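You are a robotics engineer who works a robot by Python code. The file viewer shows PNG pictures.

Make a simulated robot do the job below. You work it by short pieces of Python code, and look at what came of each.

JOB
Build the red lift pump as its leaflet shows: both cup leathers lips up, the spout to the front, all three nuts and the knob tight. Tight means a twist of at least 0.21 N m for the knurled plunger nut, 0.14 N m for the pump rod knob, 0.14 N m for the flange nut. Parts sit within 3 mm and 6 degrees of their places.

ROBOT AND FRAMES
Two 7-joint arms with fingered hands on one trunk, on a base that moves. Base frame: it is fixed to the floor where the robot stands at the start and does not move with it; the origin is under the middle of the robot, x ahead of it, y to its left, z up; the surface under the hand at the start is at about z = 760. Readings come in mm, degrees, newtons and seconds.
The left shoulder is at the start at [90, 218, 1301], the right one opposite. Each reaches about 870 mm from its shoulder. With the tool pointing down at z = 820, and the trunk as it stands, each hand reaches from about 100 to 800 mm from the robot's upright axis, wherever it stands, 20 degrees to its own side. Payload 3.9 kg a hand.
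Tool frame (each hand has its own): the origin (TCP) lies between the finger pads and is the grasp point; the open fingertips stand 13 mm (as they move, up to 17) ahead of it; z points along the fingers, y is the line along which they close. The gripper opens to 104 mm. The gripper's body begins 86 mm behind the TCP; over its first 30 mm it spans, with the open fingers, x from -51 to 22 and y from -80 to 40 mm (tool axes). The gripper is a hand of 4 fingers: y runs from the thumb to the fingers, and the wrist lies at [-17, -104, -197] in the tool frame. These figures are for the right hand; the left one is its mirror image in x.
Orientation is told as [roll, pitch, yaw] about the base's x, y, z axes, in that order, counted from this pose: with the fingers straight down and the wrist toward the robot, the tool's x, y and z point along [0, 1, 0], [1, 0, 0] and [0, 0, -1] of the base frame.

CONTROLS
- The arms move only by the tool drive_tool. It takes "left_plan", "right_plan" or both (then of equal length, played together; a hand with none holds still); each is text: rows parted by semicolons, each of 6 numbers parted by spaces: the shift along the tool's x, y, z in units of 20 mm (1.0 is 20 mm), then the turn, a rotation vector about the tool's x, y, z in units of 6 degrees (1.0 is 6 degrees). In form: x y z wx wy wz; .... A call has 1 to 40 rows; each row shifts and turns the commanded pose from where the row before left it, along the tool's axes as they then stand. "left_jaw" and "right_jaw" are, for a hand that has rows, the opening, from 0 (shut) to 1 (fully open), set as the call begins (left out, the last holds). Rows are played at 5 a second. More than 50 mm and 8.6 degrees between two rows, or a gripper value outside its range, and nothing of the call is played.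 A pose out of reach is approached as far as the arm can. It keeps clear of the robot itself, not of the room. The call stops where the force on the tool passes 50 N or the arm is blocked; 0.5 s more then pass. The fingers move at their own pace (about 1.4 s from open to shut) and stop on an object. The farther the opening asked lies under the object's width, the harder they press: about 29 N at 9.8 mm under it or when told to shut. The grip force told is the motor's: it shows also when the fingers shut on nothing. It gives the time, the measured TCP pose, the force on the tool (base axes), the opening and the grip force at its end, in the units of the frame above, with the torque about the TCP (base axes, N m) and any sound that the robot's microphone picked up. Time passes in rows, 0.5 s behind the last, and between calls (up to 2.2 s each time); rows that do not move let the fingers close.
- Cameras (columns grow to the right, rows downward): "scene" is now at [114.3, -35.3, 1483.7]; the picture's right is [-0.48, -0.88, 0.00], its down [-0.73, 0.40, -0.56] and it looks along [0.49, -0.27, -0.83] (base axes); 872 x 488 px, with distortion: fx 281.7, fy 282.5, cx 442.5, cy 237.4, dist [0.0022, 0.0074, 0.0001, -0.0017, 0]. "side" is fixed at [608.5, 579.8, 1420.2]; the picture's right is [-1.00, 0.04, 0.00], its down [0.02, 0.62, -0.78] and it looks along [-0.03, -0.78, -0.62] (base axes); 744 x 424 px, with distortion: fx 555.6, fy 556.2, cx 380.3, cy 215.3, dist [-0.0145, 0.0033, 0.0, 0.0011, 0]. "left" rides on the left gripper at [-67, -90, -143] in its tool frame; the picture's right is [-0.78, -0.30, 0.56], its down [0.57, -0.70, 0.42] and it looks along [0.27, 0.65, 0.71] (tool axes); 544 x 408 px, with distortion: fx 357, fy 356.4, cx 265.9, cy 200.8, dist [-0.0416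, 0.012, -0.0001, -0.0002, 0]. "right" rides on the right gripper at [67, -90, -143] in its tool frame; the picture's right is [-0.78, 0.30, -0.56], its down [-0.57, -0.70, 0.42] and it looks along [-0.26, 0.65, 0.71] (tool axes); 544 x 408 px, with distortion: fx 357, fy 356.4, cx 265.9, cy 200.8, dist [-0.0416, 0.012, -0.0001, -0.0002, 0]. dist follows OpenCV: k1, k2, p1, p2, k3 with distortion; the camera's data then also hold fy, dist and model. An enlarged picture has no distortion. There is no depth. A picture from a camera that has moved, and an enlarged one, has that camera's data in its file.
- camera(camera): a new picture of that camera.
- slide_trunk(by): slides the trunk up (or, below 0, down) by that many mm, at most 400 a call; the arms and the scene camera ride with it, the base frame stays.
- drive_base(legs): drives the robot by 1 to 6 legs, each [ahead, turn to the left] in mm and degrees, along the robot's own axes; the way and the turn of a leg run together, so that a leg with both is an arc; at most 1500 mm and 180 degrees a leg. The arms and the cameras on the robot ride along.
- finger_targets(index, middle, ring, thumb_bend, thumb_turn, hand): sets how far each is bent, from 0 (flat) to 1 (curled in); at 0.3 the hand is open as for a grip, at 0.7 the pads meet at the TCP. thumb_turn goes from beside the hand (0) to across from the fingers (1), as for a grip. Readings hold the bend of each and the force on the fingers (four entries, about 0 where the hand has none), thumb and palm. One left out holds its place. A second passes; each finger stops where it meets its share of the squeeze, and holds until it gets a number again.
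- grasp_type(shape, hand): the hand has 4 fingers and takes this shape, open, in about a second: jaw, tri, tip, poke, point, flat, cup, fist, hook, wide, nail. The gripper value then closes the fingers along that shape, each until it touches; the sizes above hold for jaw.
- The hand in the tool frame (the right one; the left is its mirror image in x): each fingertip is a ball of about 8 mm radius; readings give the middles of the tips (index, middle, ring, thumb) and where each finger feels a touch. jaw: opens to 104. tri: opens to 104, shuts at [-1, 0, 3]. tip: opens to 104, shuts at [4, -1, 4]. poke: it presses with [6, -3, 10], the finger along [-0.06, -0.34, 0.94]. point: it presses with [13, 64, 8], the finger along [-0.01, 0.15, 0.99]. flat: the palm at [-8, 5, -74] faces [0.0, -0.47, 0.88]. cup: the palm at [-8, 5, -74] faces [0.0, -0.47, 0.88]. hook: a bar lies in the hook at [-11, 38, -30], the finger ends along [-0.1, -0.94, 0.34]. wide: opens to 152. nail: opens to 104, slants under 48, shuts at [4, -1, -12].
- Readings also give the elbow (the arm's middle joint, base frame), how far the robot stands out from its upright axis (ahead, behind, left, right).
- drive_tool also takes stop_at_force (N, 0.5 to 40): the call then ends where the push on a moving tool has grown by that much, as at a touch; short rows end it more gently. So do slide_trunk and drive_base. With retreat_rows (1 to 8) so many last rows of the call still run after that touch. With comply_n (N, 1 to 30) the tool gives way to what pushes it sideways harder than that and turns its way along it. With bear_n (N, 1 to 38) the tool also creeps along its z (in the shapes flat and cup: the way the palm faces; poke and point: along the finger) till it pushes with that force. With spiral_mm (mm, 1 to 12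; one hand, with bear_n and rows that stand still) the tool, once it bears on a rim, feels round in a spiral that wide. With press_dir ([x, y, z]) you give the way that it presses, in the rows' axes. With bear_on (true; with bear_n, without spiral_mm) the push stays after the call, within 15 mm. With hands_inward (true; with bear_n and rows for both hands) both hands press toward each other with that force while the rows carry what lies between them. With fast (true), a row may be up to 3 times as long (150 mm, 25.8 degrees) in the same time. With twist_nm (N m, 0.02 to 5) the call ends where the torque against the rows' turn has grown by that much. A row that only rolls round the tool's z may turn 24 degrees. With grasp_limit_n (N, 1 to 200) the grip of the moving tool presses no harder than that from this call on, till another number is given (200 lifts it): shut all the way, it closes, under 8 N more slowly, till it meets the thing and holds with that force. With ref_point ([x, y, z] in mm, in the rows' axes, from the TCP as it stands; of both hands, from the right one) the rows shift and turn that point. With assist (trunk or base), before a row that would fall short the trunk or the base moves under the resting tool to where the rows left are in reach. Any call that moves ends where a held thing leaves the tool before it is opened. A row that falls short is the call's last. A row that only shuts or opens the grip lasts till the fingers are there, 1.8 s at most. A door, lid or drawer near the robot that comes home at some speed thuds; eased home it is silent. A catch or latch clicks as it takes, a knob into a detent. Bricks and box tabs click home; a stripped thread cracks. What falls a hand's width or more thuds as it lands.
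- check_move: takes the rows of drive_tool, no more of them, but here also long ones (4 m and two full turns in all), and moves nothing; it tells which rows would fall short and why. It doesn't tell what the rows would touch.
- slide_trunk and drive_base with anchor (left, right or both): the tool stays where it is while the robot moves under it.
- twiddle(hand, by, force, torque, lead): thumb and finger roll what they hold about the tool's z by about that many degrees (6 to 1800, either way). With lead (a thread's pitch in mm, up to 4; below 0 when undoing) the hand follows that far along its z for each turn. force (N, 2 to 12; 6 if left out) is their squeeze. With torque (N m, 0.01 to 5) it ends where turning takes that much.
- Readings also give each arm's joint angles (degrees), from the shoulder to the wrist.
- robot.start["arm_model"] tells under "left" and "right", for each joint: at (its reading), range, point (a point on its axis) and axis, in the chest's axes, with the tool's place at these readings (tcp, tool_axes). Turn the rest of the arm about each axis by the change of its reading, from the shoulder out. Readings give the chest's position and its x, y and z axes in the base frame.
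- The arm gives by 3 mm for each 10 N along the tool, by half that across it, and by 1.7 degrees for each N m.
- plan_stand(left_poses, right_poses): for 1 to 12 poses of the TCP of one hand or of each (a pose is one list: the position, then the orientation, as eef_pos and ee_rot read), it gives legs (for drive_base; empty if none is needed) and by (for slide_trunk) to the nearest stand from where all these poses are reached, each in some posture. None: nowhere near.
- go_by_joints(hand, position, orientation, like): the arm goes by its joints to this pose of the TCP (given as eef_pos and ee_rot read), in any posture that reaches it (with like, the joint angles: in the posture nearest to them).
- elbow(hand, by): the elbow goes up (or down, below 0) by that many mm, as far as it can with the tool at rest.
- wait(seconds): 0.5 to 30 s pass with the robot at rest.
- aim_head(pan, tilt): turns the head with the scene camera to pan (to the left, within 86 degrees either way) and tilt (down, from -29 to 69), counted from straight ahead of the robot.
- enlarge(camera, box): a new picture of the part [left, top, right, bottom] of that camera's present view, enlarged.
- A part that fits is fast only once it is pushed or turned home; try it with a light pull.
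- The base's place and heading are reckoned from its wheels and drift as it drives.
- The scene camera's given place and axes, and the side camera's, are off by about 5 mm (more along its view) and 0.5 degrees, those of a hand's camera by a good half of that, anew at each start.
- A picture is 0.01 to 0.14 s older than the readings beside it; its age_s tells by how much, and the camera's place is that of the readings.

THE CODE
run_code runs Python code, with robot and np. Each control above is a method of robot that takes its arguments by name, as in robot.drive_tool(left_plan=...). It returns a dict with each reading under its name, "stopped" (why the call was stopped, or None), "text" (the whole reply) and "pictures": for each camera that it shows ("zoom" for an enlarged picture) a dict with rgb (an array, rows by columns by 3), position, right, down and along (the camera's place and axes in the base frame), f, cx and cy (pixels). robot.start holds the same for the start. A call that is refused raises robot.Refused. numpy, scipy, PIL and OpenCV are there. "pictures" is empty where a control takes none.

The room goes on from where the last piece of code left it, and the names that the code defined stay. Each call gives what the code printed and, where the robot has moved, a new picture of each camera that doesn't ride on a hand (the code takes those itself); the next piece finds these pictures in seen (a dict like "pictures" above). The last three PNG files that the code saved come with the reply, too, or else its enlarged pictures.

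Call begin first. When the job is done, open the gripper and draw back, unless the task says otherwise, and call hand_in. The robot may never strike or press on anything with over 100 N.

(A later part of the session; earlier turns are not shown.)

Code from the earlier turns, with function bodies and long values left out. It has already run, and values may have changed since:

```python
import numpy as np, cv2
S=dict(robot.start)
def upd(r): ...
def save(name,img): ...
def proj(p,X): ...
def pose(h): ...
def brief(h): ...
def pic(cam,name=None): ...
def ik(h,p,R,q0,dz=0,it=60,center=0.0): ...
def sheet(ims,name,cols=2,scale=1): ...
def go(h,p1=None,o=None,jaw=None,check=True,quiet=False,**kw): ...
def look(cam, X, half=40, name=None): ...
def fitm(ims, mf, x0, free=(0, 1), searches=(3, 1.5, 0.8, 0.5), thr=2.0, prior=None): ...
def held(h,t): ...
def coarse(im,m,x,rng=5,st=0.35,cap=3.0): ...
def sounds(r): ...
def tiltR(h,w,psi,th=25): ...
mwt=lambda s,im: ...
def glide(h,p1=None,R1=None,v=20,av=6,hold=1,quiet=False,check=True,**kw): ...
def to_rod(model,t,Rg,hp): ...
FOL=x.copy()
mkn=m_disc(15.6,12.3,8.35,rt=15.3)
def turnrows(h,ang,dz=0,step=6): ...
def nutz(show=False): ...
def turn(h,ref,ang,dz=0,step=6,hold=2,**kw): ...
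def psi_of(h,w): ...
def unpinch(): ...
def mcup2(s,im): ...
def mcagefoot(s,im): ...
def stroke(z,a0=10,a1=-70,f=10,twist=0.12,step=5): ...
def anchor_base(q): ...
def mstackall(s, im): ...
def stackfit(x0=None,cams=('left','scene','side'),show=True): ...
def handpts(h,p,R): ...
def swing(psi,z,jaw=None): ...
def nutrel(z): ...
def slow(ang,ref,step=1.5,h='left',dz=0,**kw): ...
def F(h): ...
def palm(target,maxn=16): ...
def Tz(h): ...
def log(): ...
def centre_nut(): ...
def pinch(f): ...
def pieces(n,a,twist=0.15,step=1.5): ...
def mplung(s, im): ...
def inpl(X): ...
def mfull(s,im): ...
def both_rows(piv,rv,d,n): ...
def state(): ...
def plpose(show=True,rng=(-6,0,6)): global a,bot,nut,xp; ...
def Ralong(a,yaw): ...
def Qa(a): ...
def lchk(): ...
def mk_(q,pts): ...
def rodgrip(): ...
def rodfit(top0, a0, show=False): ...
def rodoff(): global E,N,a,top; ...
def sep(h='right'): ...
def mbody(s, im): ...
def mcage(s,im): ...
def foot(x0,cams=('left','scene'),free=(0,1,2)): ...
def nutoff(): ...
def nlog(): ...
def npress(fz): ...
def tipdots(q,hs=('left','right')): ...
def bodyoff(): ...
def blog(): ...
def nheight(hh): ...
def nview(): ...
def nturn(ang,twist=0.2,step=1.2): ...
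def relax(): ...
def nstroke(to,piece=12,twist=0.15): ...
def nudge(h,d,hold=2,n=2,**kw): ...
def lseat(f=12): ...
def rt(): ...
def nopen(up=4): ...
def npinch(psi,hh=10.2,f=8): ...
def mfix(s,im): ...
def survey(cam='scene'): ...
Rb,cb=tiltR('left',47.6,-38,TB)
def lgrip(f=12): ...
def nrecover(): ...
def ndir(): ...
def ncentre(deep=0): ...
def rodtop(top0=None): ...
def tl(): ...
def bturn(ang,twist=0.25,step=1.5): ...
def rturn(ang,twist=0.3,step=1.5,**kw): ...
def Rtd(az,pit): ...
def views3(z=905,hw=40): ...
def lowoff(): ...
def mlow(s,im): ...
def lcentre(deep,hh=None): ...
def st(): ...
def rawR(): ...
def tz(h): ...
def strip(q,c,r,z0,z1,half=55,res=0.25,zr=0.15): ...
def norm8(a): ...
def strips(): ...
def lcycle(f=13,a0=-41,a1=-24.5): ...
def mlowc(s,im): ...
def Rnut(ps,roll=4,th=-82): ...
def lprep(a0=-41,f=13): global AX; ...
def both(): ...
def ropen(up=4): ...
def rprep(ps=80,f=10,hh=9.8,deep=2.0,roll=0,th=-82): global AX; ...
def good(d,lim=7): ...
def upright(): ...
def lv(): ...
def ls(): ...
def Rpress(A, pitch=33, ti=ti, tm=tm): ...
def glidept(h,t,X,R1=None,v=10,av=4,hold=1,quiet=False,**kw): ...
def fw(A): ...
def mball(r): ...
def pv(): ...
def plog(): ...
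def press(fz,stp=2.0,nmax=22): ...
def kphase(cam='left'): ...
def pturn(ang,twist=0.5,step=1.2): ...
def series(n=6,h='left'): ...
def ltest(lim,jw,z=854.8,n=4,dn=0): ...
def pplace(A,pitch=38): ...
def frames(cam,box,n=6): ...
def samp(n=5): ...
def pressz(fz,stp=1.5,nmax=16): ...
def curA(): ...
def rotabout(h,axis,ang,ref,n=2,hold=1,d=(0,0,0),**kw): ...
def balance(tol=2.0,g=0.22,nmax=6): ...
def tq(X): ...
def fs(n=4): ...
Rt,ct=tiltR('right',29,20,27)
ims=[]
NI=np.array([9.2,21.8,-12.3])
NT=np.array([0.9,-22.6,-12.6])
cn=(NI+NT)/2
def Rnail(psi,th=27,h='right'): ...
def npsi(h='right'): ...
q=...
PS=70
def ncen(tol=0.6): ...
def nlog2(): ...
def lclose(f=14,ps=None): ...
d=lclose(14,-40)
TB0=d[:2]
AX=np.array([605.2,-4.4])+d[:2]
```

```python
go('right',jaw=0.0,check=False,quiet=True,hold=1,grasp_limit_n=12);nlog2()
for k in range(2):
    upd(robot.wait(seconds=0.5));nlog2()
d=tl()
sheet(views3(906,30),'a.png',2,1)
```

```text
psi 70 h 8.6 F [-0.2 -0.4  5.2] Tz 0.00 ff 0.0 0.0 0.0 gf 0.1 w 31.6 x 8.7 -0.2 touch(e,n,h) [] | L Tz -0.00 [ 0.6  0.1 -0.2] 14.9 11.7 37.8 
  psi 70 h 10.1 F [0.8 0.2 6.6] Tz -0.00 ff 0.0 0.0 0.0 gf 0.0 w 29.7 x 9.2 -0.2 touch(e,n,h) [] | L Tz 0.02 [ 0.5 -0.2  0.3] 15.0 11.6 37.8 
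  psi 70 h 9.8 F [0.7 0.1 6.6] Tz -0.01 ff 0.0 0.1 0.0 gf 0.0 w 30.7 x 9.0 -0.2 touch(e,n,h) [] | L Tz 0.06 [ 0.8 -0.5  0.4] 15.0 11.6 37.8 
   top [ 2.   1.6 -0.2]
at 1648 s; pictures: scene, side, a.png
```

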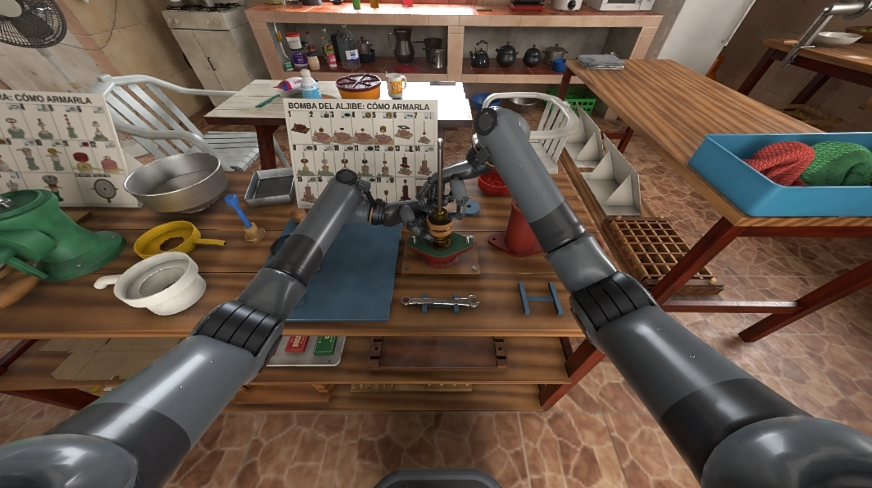

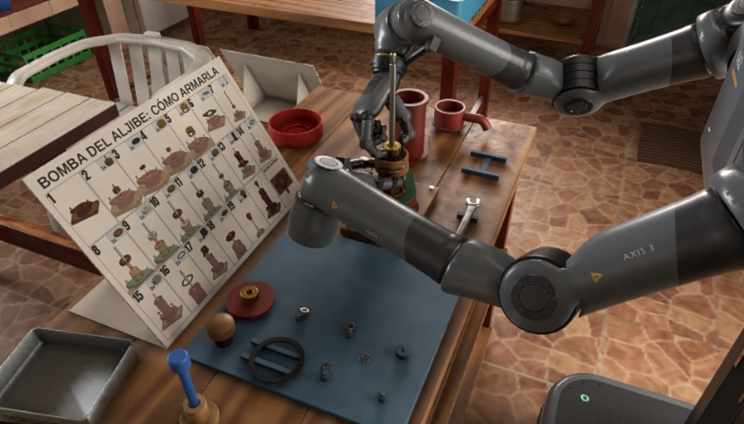

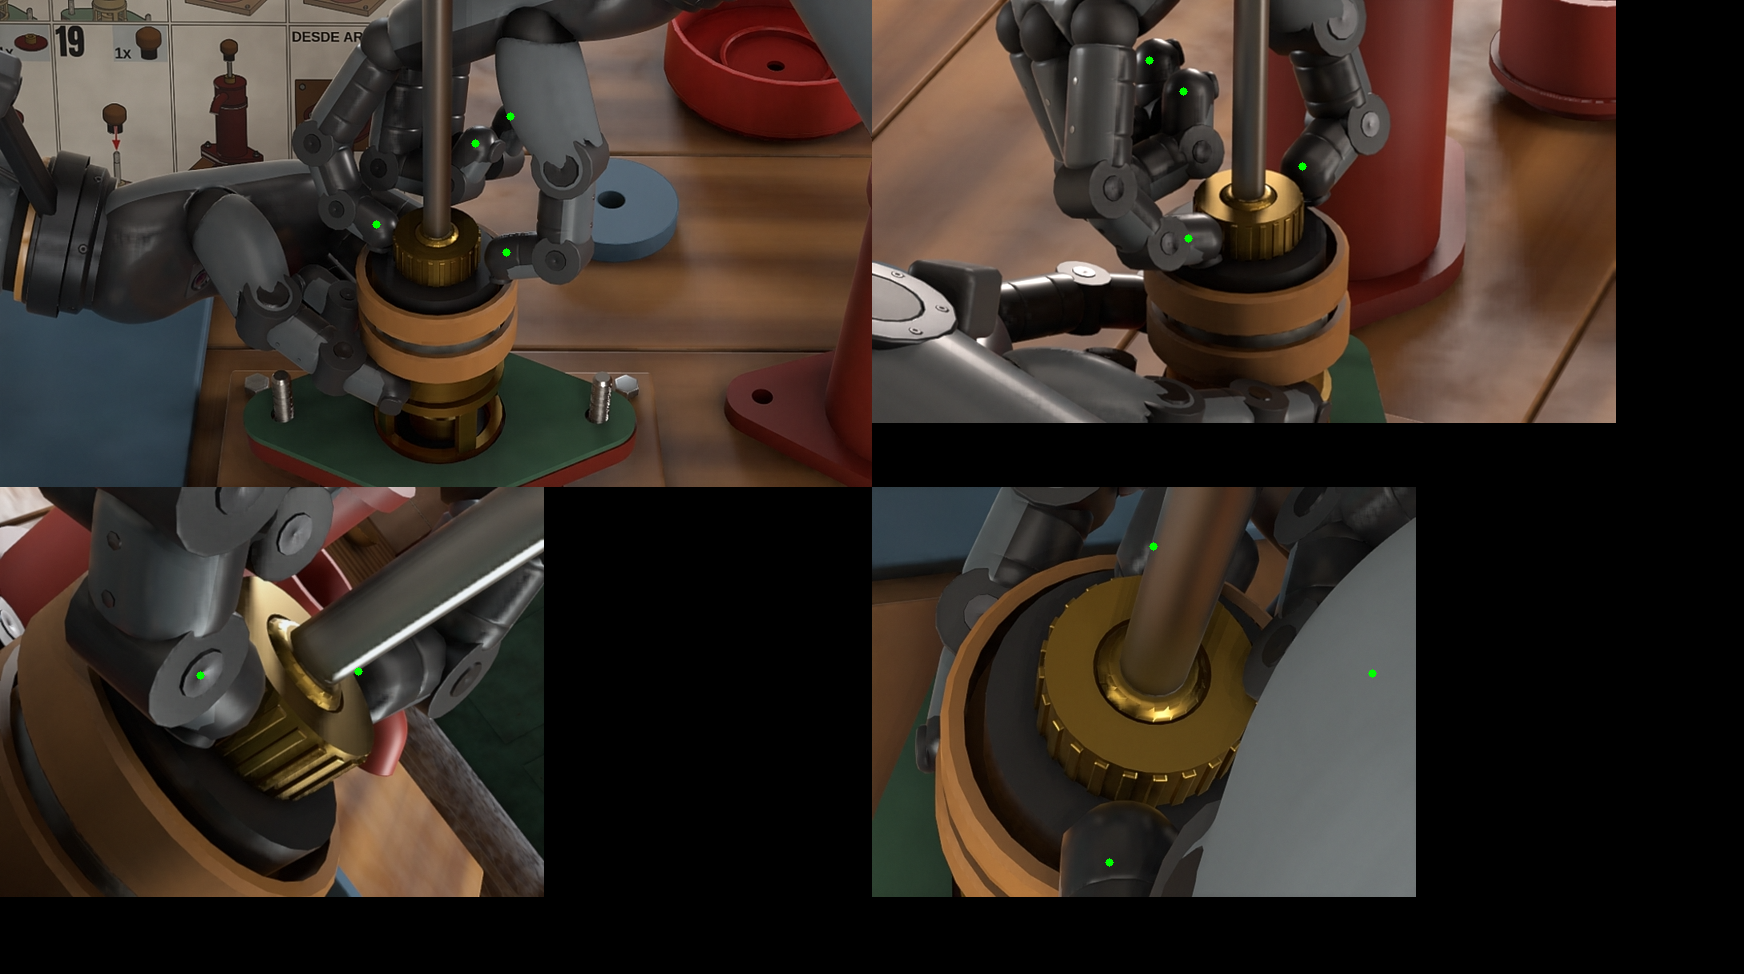

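```python
for k in range(5):
    f=nudge('right',[0,0,1.3],n=1,hold=1);nlog2()
    if S['right_finger_force']>6 or f[2]<0.5: break
upd(robot.wait(seconds=0.5));nlog2()
d=tl()
sheet(views3(906,30),'a.png',2,1)
```

```text
psi 70 h 10.6 F [1.6 2.7 4.9] Tz -0.01 ff 0.0 0.0 0.1 gf 0.2 w 28.7 x 9.0 -1.3 touch(e,n,h) [] | L Tz -0.00 [-0.9 -1.   0.7] 14.9 11.7 37.8 
  psi 70 h 10.3 F [-0.2  2.   2.9] Tz 0.04 ff 1.6 0.1 0.2 gf 8.2 w 24.5 x 9.3 -0.2 touch(e,n,h) [[16.2, -0.1, 2.1]] | L Tz -0.03 [-0.3 -1.9 -0.5] 14.4 13.4 37.3 
  psi 70 h 9.9 F [0.4 2.4 1.6] Tz 0.03 ff 12.2 0.0 10.5 gf 12.1 w 23.5 x 9.3 0.0 touch(e,n,h) [[15.4, 0.5, 1.8], [-14.9, 0.6, 1.9]] | L Tz -0.03 [-0.8 -1.9  0.1] 14.6 13.6 37.3 
   top [ 1.7  1.  -0.1]
at 1650 s; pictures: scene, side, a.png
```

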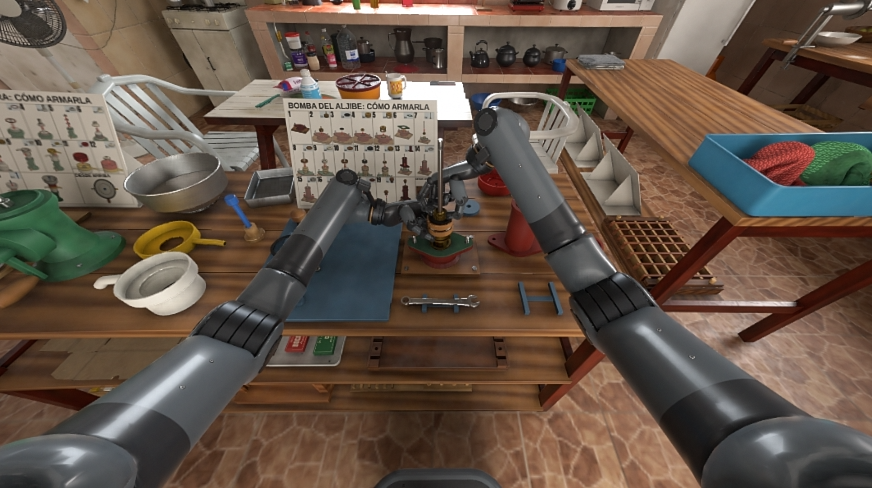

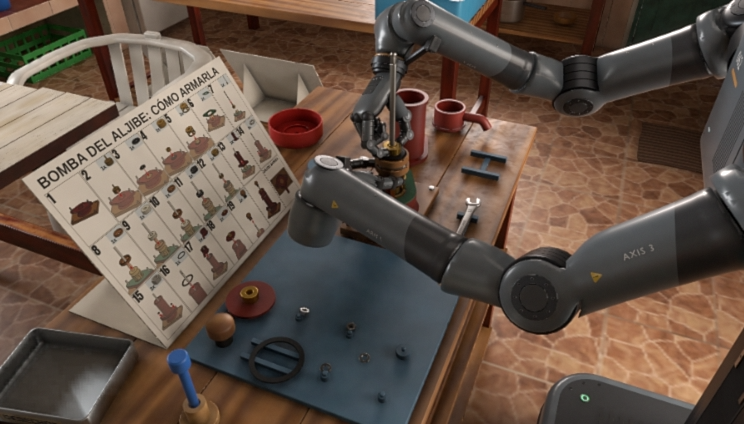

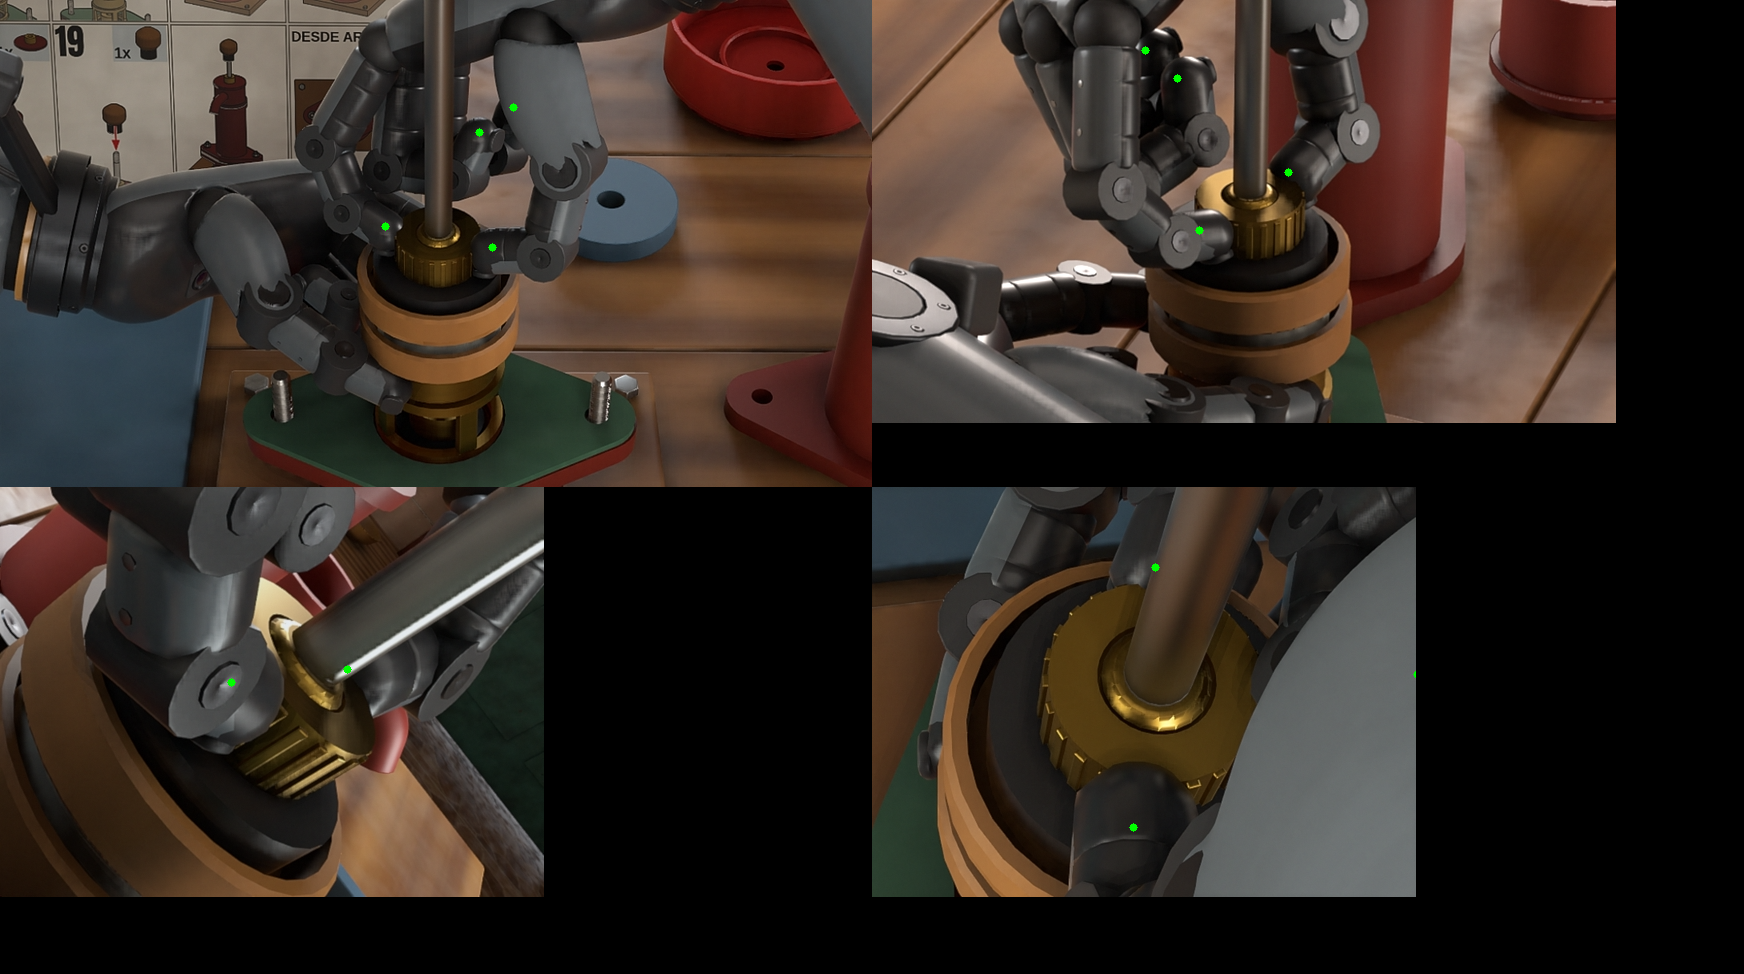

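```python
def touches(h):
    import re
    tc=[l for l in S['text'].split('\n') if h+'_touch' in l]
    return np.array([[float(x) for x in g.split(',')] for g in re.findall(r'\[([-\d., ]+)\]',tc[0])]) if tc else np.zeros((0,3))
tt=touches('right');print(tt);REF=tt.mean(0) if len(tt)==2 else cn
r=slow(-20,REF,step=3,h='right',twist_nm=0.3);sounds(r);nlog2()
upd(robot.wait(seconds=0.5));nlog2();d=tl()
sheet(views3(906,30),'a.png',2,1)
```

```text
[[  5.   14.1  -4.7]
 [ -0.4 -15.7  -4.9]]
  psi 50 h 14.6 F [-6.2  3.1 13.8] Tz 0.04 ff 12.1 0.0 13.0 gf 11.3 w 22.6 x 8.4 1.1 touch(e,n,h) [[13.3, 2.2, 7.2], [-14.9, 0.8, 8.2]] | L Tz -0.04 [ 4.  -0.7  0.4] 15.0 11.6 34.8 
  psi 50 h 15.9 F [-6.7  3.3 14.3] Tz 0.02 ff 0.1 0.0 0.0 gf 11.8 w 22.7 x 8.4 1.1 touch(e,n,h) [] | L Tz -0.08 [ 5.  -1.7  0.2] 13.8 11.2 34.1 
   top [ 4.1 -1.9 -0.1]
at 1653 s; pictures: scene, side, a.png
```

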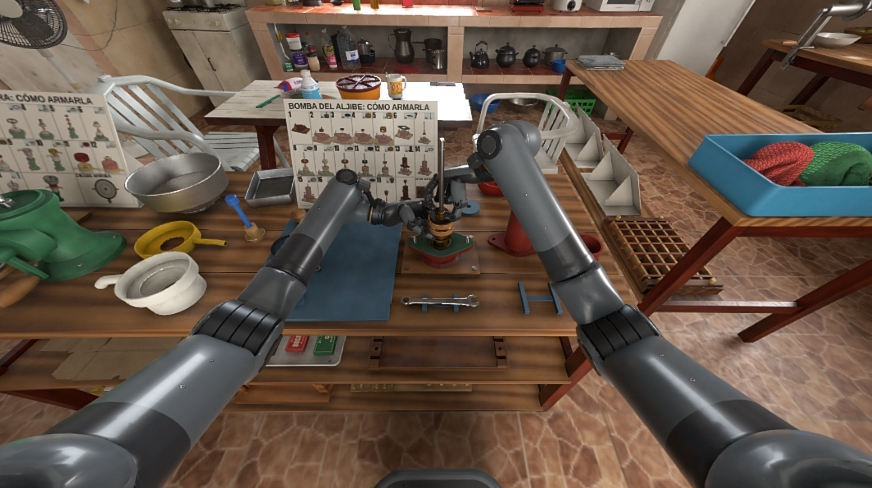

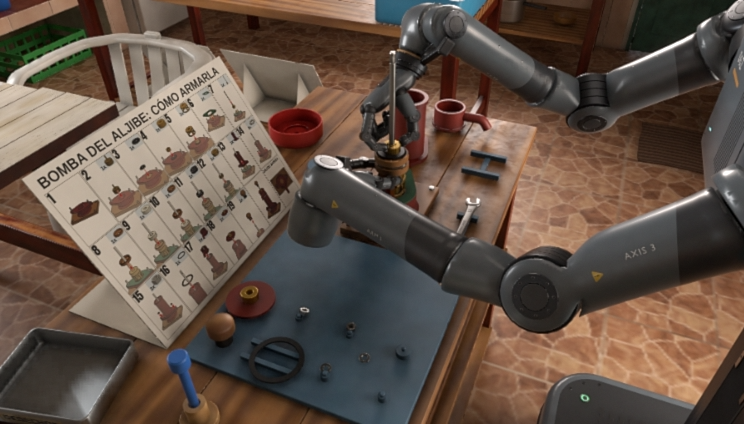

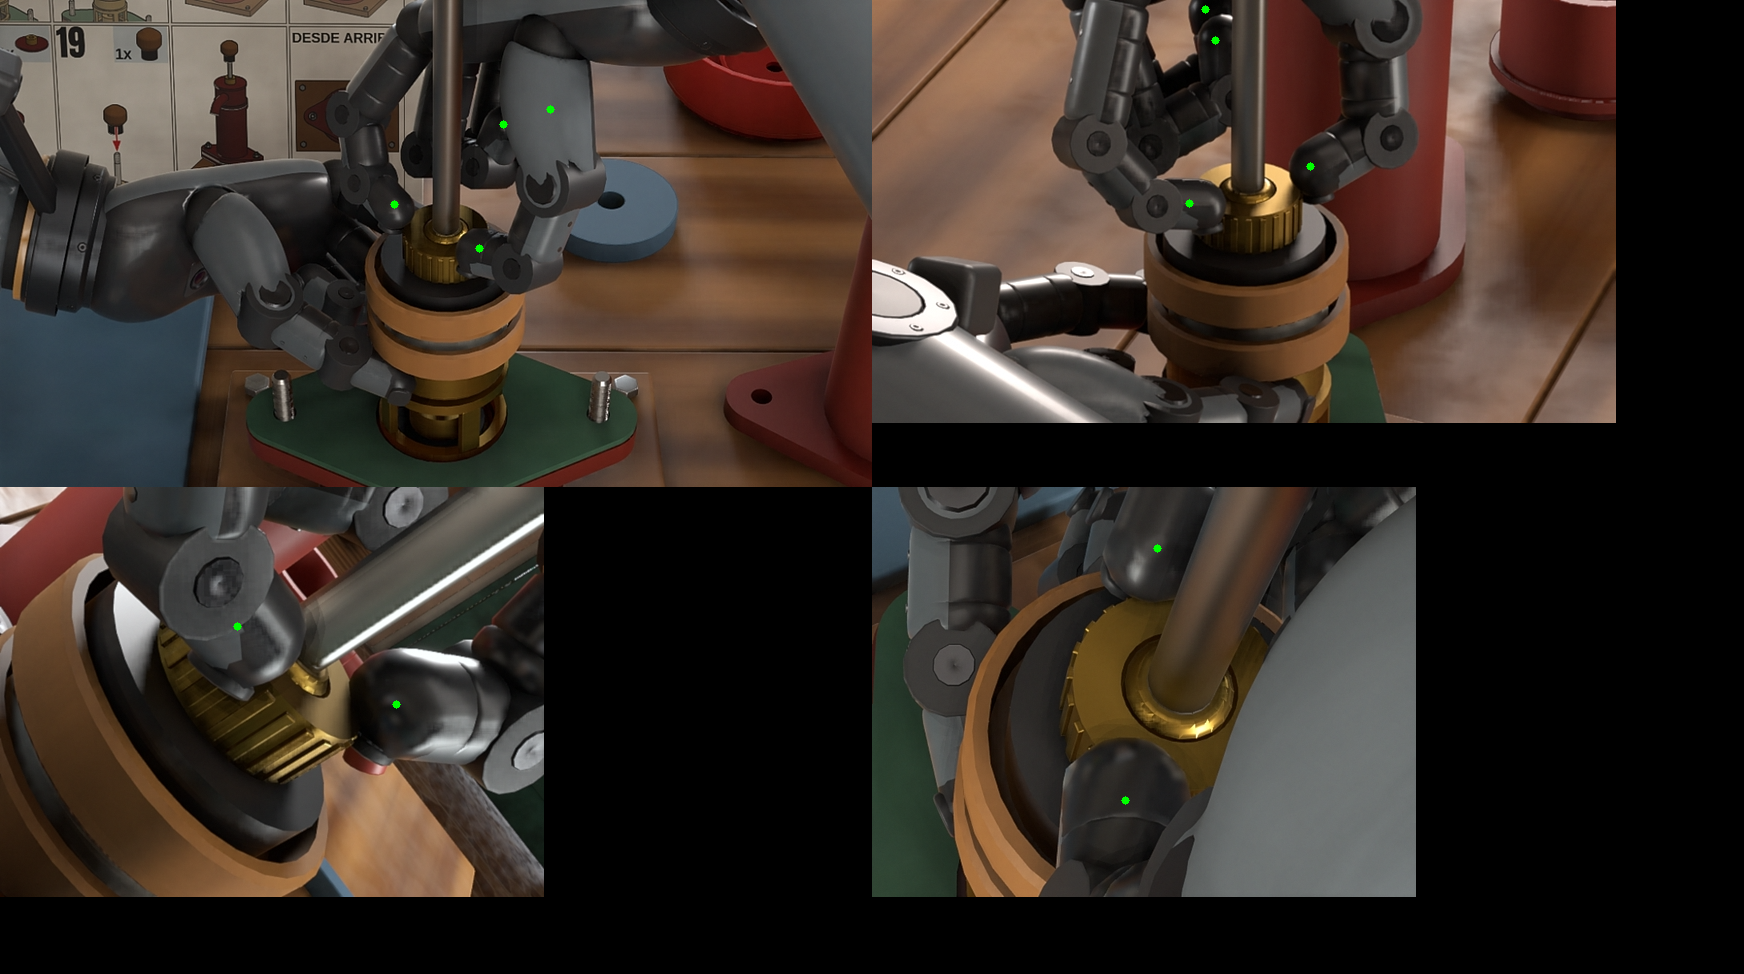

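```python
def nrelease(up=6):
    f=F('right');nudge('right',np.r_[f[:2]*0.35,max(f[2],0)*0.4+up*0.5],n=3,hold=2,right_jaw=0.38)
    f=nudge('right',[0,0,max(0,FOL[2]+14-held('right',cn)[2])],n=2,hold=1);return tl()
def nclaw(ps,f=12,hh=10.6):
    global AX,TB0,REF
    d=tl();TB0=d[:2];AX=np.array([605.2,-4.4])+d[:2]
    glidept('right',cn,np.r_[AX+[1,0],FOL[2]+15],Rnail(ps),v=4,av=3,quiet=True);ncen()
    for k in range(3):
        dz=FOL[2]+hh-held('right',cn)[2]
        if abs(dz)<0.6: break
        fz=nudge('right',[0,0,dz*0.9],n=max(1,int(abs(dz)/1.5)),hold=1)[2]
        if fz>2: break
    ncen();print('   F',F('right').round(1))
    go('right',jaw=0.0,check=False,quiet=True,hold=1,grasp_limit_n=f);nlog2()
    for k in range(4):
        if S['right_finger_force']>f-3 and len(touches('right'))==2: break
        if F('right')[2]>2.5 and S['right_finger_force']<2: nudge('right',[0,0,1.2],n=1,hold=1)
        else: upd(robot.wait(seconds=0.5))
        nlog2()
    tt=touches('right');REF=tt.mean(0) if len(tt)==2 else np.array([2.3,-0.8,-4.8])
    return len(tt)==2
d=nrelease();nlog2()
go('left',jaw=0.5,check=False,quiet=True,hold=1);lclose(14,-40)
if nclaw(70):
    for k in range(8):
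        r=rotabout('right',[0,0,1],-2,REF,n=2,hold=0,twist_nm=0.25);sounds(r);nlog2()
        if F('right')[2]>7 or np.hypot(*F('right')[:2])>5 or r['stopped']: break
d=tl()
sheet(views3(906,30),'a.png',2,1)
```

```text
top [ 2.5 -1.2 -0.1]
  psi 49 h 17.0 F [-0.   0.   0.1] Tz 0.01 ff 0.0 0.1 0.0 gf 0.0 w 40.3 x 10.4 1.4 touch(e,n,h) [] | L Tz 0.02 [ 2.1 -0.3  1. ] 14.7 12.9 33.2 
   top [ 2.5 -1.2 -0.1]
   left [12.5, 13.2, 13.1] 41.8
   top [ 2.5 -1.2 -0.1]
   top [ 2.5 -1.2 -0.1]
  centred [ 0.1 -0.6] 53 [608.7  -6.1 912.5]
  centred [-0.4 -0.1] 46 [609.   -5.6 912.5]
   F [ 0.2  0.4 -0.2]
  psi 70 h 11.6 F [-0.1  0.4  0.1] Tz -0.04 ff 9.8 0.0 8.4 gf 12.2 w 25.5 x 9.1 -0.4 touch(e,n,h) [[15.2, -2.0, 2.7], [-14.5, -2.0, 7.6]] | L Tz 0.02 [-0.2 -0.1 -0. ] 13.1 13.2 41.3 
  psi 68 h 11.5 F [-0.8  1.6  5. ] Tz 0.02 ff 10.1 0.0 9.0 gf 12.1 w 22.4 x 8.7 0.8 touch(e,n,h) [[14.7, 0.4, 2.9], [-15.8, 1.9, 5.4]] | L Tz -0.01 [ 0.3 -0.6  0.4] 11.0 10.6 37.9 
  psi 66 h 11.7 F [0.1 2.5 4.9] Tz 0.06 ff 10.6 0.1 9.4 gf 12.6 w 21.9 x 8.8 0.8 touch(e,n,h) [[14.4, 0.7, 4.3], [-15.8, 2.8, 5.4]] | L Tz 0.01 [0.8 0.1 1.1] 6.0 5.0 36.5 
  psi 64 h 15.9 F [-0.8 -0.9 12. ] Tz 0.04 ff 14.2 0.0 14.9 gf 12.1 w 23.6 x 8.3 -1.7 touch(e,n,h) [[17.5, -1.4, 7.4], [-13.6, 0.4, 8.3]] | L Tz -0.06 [ 1.4 -0.8 -0.5] 6.9 6.3 36.7 
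   top [ 1.8 -1.7 -0.1]
at 1672 s; pictures: scene, side, a.png
```

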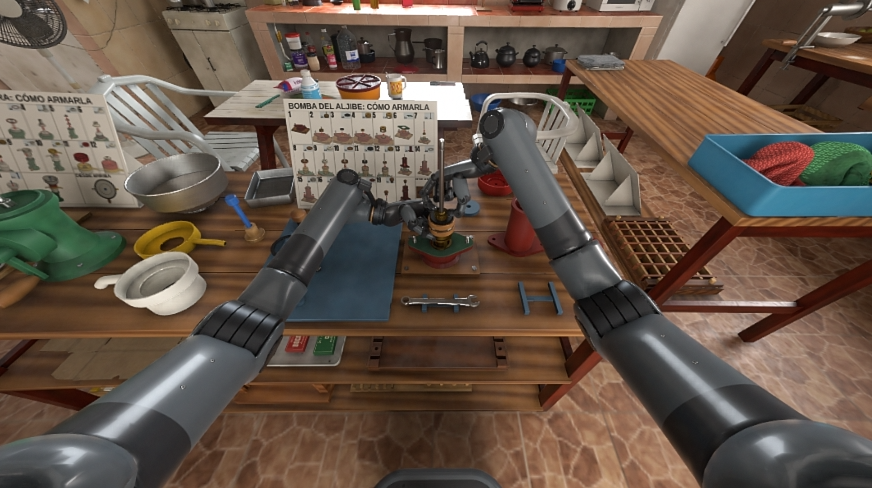

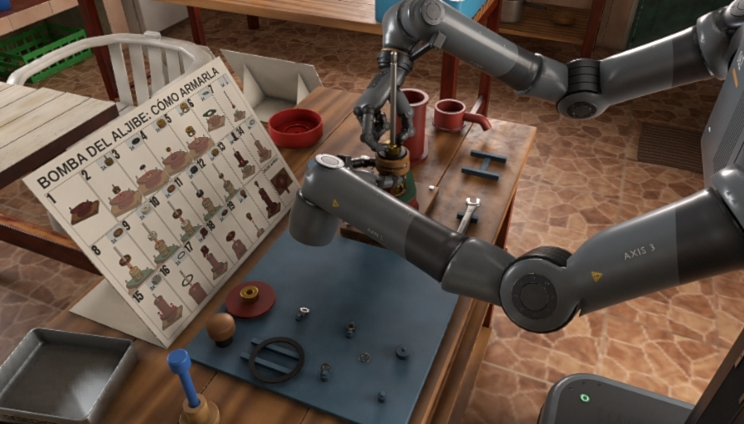

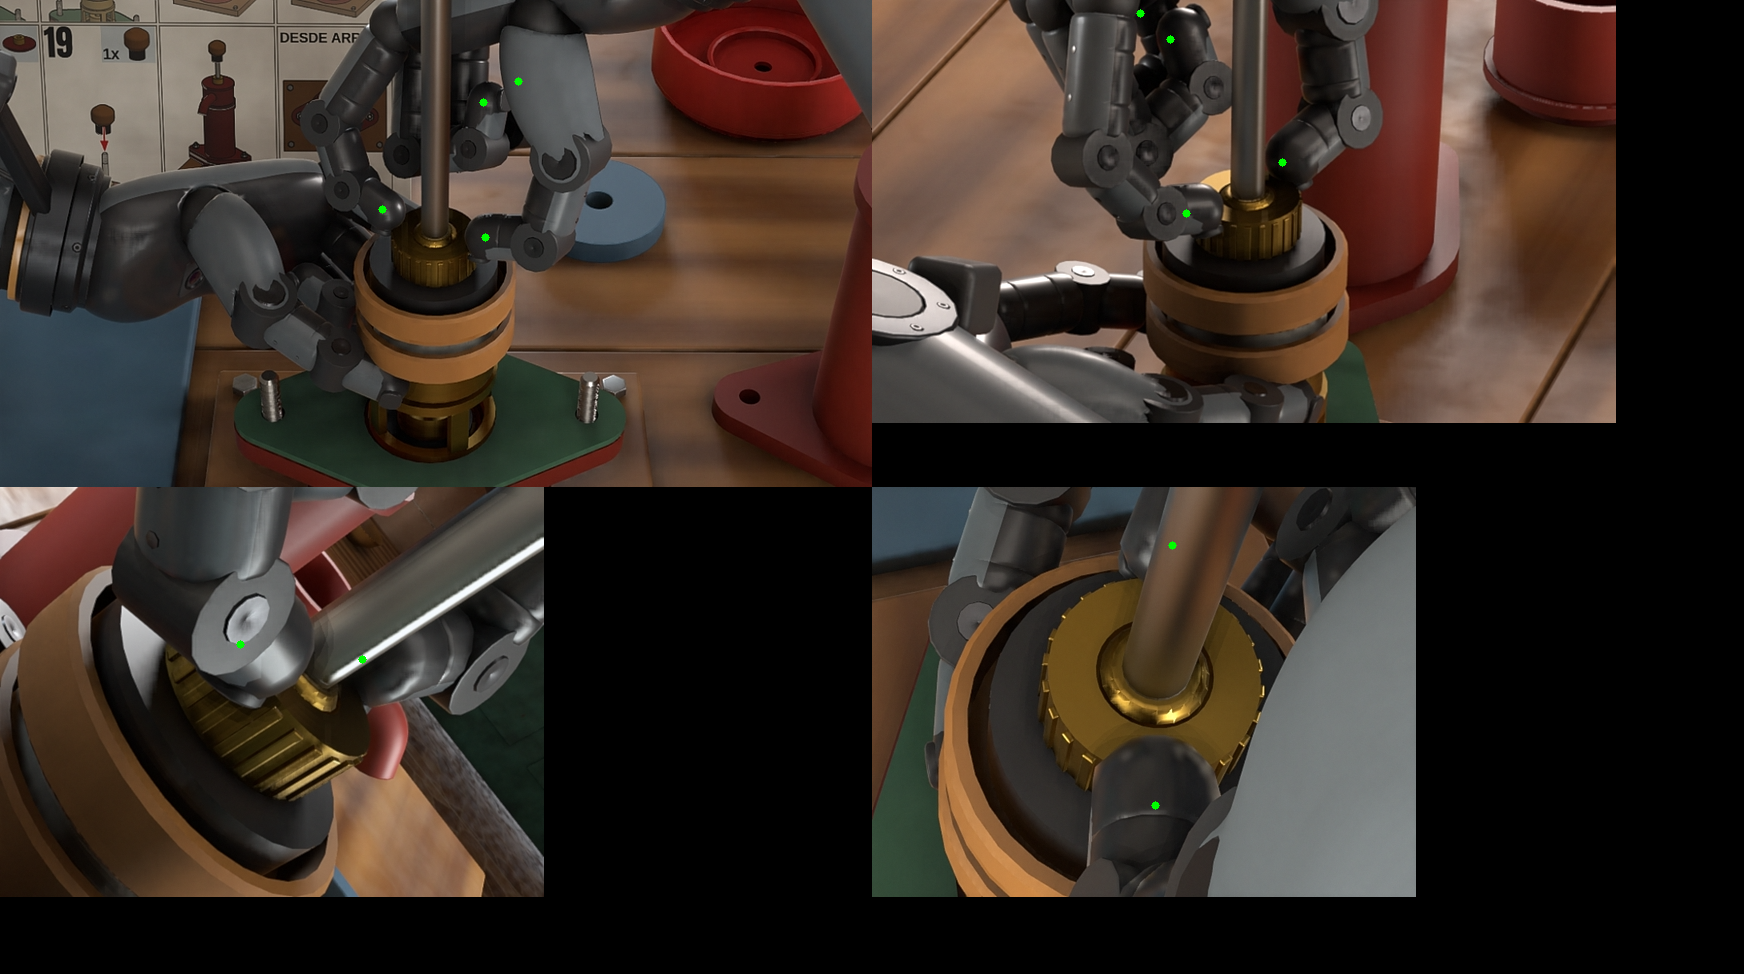

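```python
d=nrelease();go('left',jaw=0.5,check=False,quiet=True,hold=1);d=tl();AX=np.array([605.2,-4.4])+d[:2]
nudge('right',[0,0,12],n=3,hold=1)
def polar(q,c,r0,r1,res=0.25,dr=0.05):
    A,Rr=np.meshgrid(np.radians(np.arange(0,360,res)),np.arange(r1,r0,-dr))
    X=np.c_[c[0]+Rr.ravel()*np.cos(A.ravel()),c[1]+Rr.ravel()*np.sin(A.ravel()),np.full(A.size,c[2])]
    uv=proj(q,X).reshape(*A.shape,2).astype(np.float32);return cv2.remap(q['rgb'],uv[...,0],uv[...,1],cv2.INTER_LINEAR)
q=look('right',np.r_[AX,900],34);mkn.at=np.r_[AX,909]
x,n,m=fitm([q],mkn,coarse(q,mkn,np.r_[AX,FOL[2]+13.0],4,0.25),searches=(1,.5));print(x,n,m)
a1=polar(q,np.r_[x[:2],FOL[2]+12],12,18);a2=polar(q,np.r_[x[:2],FOL[2]-4.3],25,33)
ql=look('left',np.r_[AX,885],36);strip.an=90
xl,n,m=fitm([ql],mkn,coarse(ql,mkn,np.r_[AX,FOL[2]+13.0],4,0.25),searches=(1,.5));c=np.r_[xl[:2],FOL[2]]
s=np.vstack([norm8(strip(ql,c,15.1,1,13)),norm8(strip(ql,c,30.3,-18,-3)),norm8(strip(ql,c,30.3,-37,-22))])
save('b.png',np.vstack([a1,a2]));sheet([q['rgb'],ql['rgb'],s],'a.png',3,1.1)
```

```text
top [ 1.8 -1.8 -0.1]
   top [ 1.8 -1.9 -0.1]
[609.24  -6.85 912.44   0.     0.     0.  ] 43 0.2
at 1676 s; pictures: scene, side, b.png, a.png
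```

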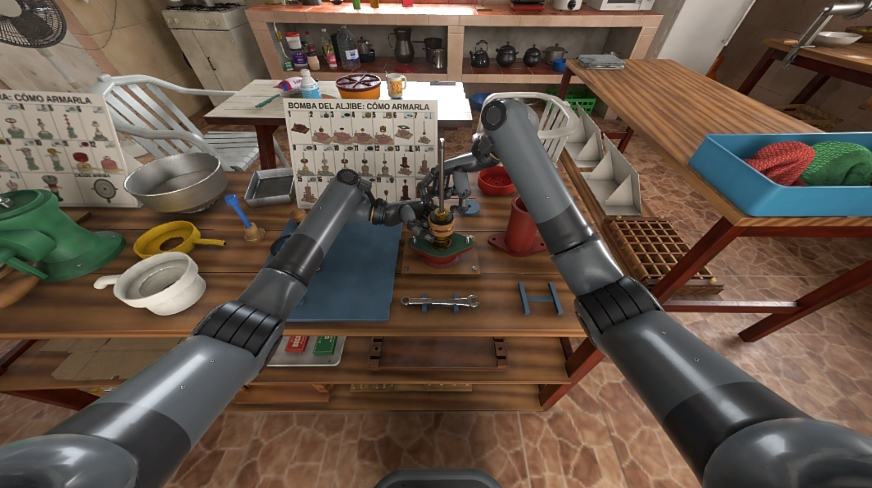

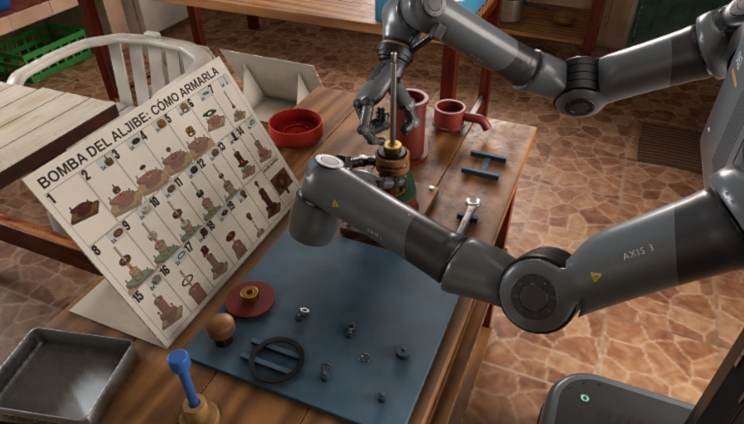

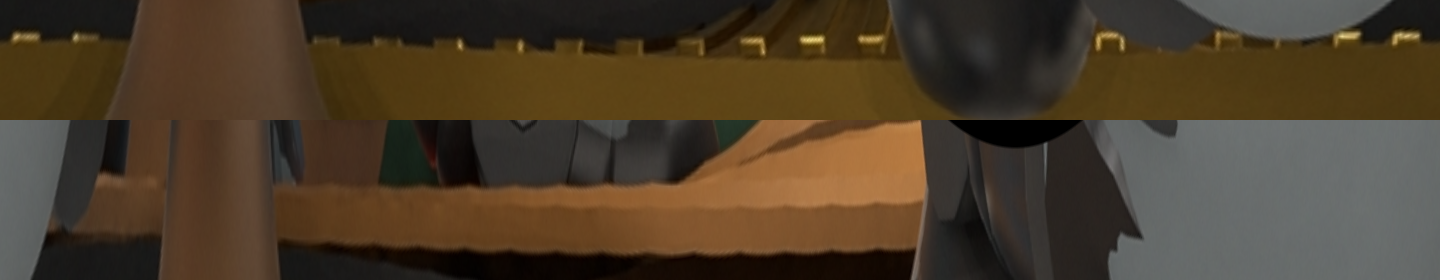

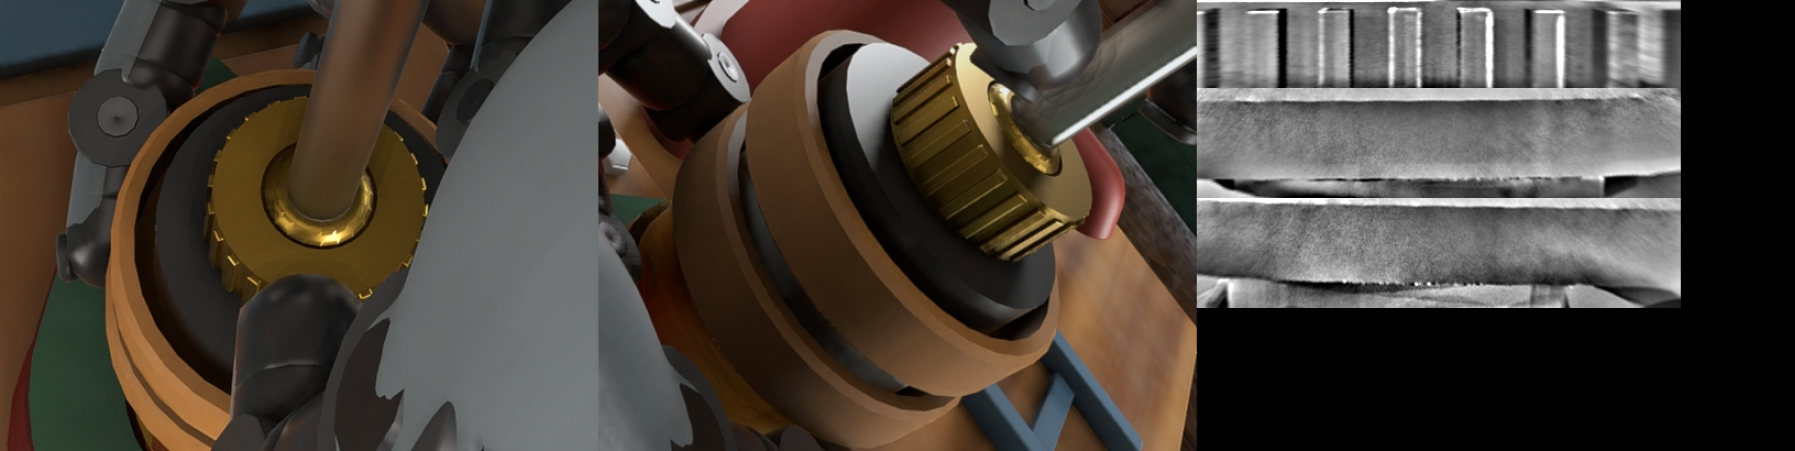

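```python
import time, inspect
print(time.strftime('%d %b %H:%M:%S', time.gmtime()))
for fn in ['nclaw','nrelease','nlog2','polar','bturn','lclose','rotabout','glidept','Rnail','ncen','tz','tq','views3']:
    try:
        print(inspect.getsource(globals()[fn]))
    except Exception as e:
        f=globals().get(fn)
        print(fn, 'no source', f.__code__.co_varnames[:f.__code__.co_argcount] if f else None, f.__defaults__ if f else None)
print(S.keys())
print(brief())
q=pic('right'); save(q['rgb'],'r.png') if False else None
```

```text
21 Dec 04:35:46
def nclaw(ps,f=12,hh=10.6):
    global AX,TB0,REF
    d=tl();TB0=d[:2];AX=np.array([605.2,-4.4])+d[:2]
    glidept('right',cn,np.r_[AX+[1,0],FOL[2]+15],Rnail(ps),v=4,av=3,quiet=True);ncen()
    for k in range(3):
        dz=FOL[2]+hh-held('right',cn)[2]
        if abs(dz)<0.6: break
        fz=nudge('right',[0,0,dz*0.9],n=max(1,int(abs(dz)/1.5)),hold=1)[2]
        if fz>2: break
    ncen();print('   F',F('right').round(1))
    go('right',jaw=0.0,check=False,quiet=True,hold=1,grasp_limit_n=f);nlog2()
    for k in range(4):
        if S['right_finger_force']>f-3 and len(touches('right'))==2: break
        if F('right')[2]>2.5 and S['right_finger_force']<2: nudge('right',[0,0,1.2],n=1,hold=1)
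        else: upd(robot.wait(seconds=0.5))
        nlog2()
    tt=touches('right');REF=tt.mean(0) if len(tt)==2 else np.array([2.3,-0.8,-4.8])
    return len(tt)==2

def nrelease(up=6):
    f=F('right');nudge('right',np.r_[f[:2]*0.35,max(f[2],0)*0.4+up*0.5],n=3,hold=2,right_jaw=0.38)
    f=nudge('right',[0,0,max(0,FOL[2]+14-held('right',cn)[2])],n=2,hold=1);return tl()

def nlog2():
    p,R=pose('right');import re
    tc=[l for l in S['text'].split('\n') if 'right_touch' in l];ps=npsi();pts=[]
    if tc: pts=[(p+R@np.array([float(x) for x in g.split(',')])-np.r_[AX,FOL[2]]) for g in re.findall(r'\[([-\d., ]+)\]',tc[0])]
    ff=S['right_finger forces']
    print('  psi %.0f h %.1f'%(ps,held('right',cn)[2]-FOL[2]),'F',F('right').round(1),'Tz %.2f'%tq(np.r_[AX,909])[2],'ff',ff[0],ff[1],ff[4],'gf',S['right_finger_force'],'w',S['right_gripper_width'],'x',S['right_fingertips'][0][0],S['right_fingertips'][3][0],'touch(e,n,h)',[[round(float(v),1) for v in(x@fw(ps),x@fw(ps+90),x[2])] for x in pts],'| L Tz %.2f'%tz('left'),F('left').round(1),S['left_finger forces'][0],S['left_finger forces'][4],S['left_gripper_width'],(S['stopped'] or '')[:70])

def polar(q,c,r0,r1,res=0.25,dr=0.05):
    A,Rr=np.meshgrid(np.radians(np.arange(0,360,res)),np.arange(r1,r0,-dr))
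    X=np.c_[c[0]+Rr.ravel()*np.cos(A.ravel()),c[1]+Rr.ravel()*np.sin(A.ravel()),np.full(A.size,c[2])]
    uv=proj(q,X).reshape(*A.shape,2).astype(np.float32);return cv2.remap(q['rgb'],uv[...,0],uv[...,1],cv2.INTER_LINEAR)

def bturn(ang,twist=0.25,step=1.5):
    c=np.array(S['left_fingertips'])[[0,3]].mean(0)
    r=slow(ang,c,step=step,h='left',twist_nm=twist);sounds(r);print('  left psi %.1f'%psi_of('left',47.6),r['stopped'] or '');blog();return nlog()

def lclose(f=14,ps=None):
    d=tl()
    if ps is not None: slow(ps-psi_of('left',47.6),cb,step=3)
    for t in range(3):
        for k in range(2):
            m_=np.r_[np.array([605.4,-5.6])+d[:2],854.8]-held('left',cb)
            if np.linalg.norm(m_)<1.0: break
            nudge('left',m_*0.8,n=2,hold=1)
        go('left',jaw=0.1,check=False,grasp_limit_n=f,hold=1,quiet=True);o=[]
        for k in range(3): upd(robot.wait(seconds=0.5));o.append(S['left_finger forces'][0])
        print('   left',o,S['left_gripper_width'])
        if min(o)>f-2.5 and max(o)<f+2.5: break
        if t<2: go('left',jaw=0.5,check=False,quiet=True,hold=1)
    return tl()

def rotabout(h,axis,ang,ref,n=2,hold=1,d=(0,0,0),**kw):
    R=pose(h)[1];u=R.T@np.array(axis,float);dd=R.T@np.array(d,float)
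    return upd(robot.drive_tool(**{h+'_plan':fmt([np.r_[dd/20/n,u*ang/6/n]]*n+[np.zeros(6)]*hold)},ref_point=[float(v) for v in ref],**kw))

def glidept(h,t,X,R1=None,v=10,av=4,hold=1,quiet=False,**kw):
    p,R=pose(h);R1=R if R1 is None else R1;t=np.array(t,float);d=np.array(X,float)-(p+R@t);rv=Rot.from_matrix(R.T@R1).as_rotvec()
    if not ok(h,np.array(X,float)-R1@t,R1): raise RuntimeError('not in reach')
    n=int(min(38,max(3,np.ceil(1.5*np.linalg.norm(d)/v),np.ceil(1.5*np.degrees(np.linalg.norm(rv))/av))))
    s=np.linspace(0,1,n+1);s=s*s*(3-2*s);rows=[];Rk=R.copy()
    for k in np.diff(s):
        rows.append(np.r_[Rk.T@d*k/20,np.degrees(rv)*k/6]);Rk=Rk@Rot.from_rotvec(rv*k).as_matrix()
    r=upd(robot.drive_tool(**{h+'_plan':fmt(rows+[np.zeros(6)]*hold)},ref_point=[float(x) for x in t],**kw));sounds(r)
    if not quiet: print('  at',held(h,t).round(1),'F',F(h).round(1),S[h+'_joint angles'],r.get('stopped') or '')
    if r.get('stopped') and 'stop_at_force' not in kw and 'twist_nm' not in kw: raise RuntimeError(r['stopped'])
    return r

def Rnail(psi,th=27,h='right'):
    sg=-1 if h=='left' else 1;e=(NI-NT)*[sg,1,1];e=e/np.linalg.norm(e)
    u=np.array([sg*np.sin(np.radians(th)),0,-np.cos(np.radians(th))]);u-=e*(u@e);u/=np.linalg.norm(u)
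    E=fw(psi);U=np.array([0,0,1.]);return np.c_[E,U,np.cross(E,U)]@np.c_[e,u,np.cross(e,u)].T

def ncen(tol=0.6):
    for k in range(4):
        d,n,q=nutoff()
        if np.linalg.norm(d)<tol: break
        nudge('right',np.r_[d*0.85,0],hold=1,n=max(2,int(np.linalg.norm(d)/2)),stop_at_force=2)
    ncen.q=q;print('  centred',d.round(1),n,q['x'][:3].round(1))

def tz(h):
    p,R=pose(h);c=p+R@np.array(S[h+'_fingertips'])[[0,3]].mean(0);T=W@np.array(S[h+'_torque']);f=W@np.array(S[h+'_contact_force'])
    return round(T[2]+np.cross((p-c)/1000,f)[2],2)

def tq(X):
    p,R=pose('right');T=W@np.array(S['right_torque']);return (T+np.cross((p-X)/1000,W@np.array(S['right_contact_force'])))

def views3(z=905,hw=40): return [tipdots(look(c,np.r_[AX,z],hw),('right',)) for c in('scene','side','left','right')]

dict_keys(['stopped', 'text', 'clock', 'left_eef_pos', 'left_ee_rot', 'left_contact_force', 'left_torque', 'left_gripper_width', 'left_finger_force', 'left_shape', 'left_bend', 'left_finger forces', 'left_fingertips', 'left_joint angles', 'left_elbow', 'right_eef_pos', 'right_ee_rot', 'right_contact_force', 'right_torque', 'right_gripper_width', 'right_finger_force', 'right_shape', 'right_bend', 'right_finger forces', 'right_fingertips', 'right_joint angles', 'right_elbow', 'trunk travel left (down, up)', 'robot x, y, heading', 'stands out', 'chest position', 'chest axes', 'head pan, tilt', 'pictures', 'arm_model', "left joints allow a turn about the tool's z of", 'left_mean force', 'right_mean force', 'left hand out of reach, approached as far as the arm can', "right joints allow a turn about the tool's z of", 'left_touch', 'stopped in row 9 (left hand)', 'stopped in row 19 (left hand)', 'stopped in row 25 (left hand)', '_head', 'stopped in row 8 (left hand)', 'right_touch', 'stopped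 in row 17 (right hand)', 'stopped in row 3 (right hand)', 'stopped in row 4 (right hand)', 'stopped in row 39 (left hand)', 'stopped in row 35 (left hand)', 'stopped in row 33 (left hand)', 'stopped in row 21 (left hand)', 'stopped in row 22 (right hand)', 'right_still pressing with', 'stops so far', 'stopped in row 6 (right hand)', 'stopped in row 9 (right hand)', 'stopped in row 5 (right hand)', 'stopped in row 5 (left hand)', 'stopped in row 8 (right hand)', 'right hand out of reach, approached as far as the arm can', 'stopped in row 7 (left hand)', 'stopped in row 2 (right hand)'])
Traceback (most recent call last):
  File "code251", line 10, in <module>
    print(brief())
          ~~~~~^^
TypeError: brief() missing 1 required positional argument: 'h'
at 1676 s; pictures: none, as the robot has not moved
```

```python
print(tl())
ims=views3(895,70)
sheet(ims,'v.png',2,1)
```

```text
   top [ 1.7 -1.8 -0. ]
[ 1.74 -1.78 -0.05]
at 1676 s; pictures: v.png
```

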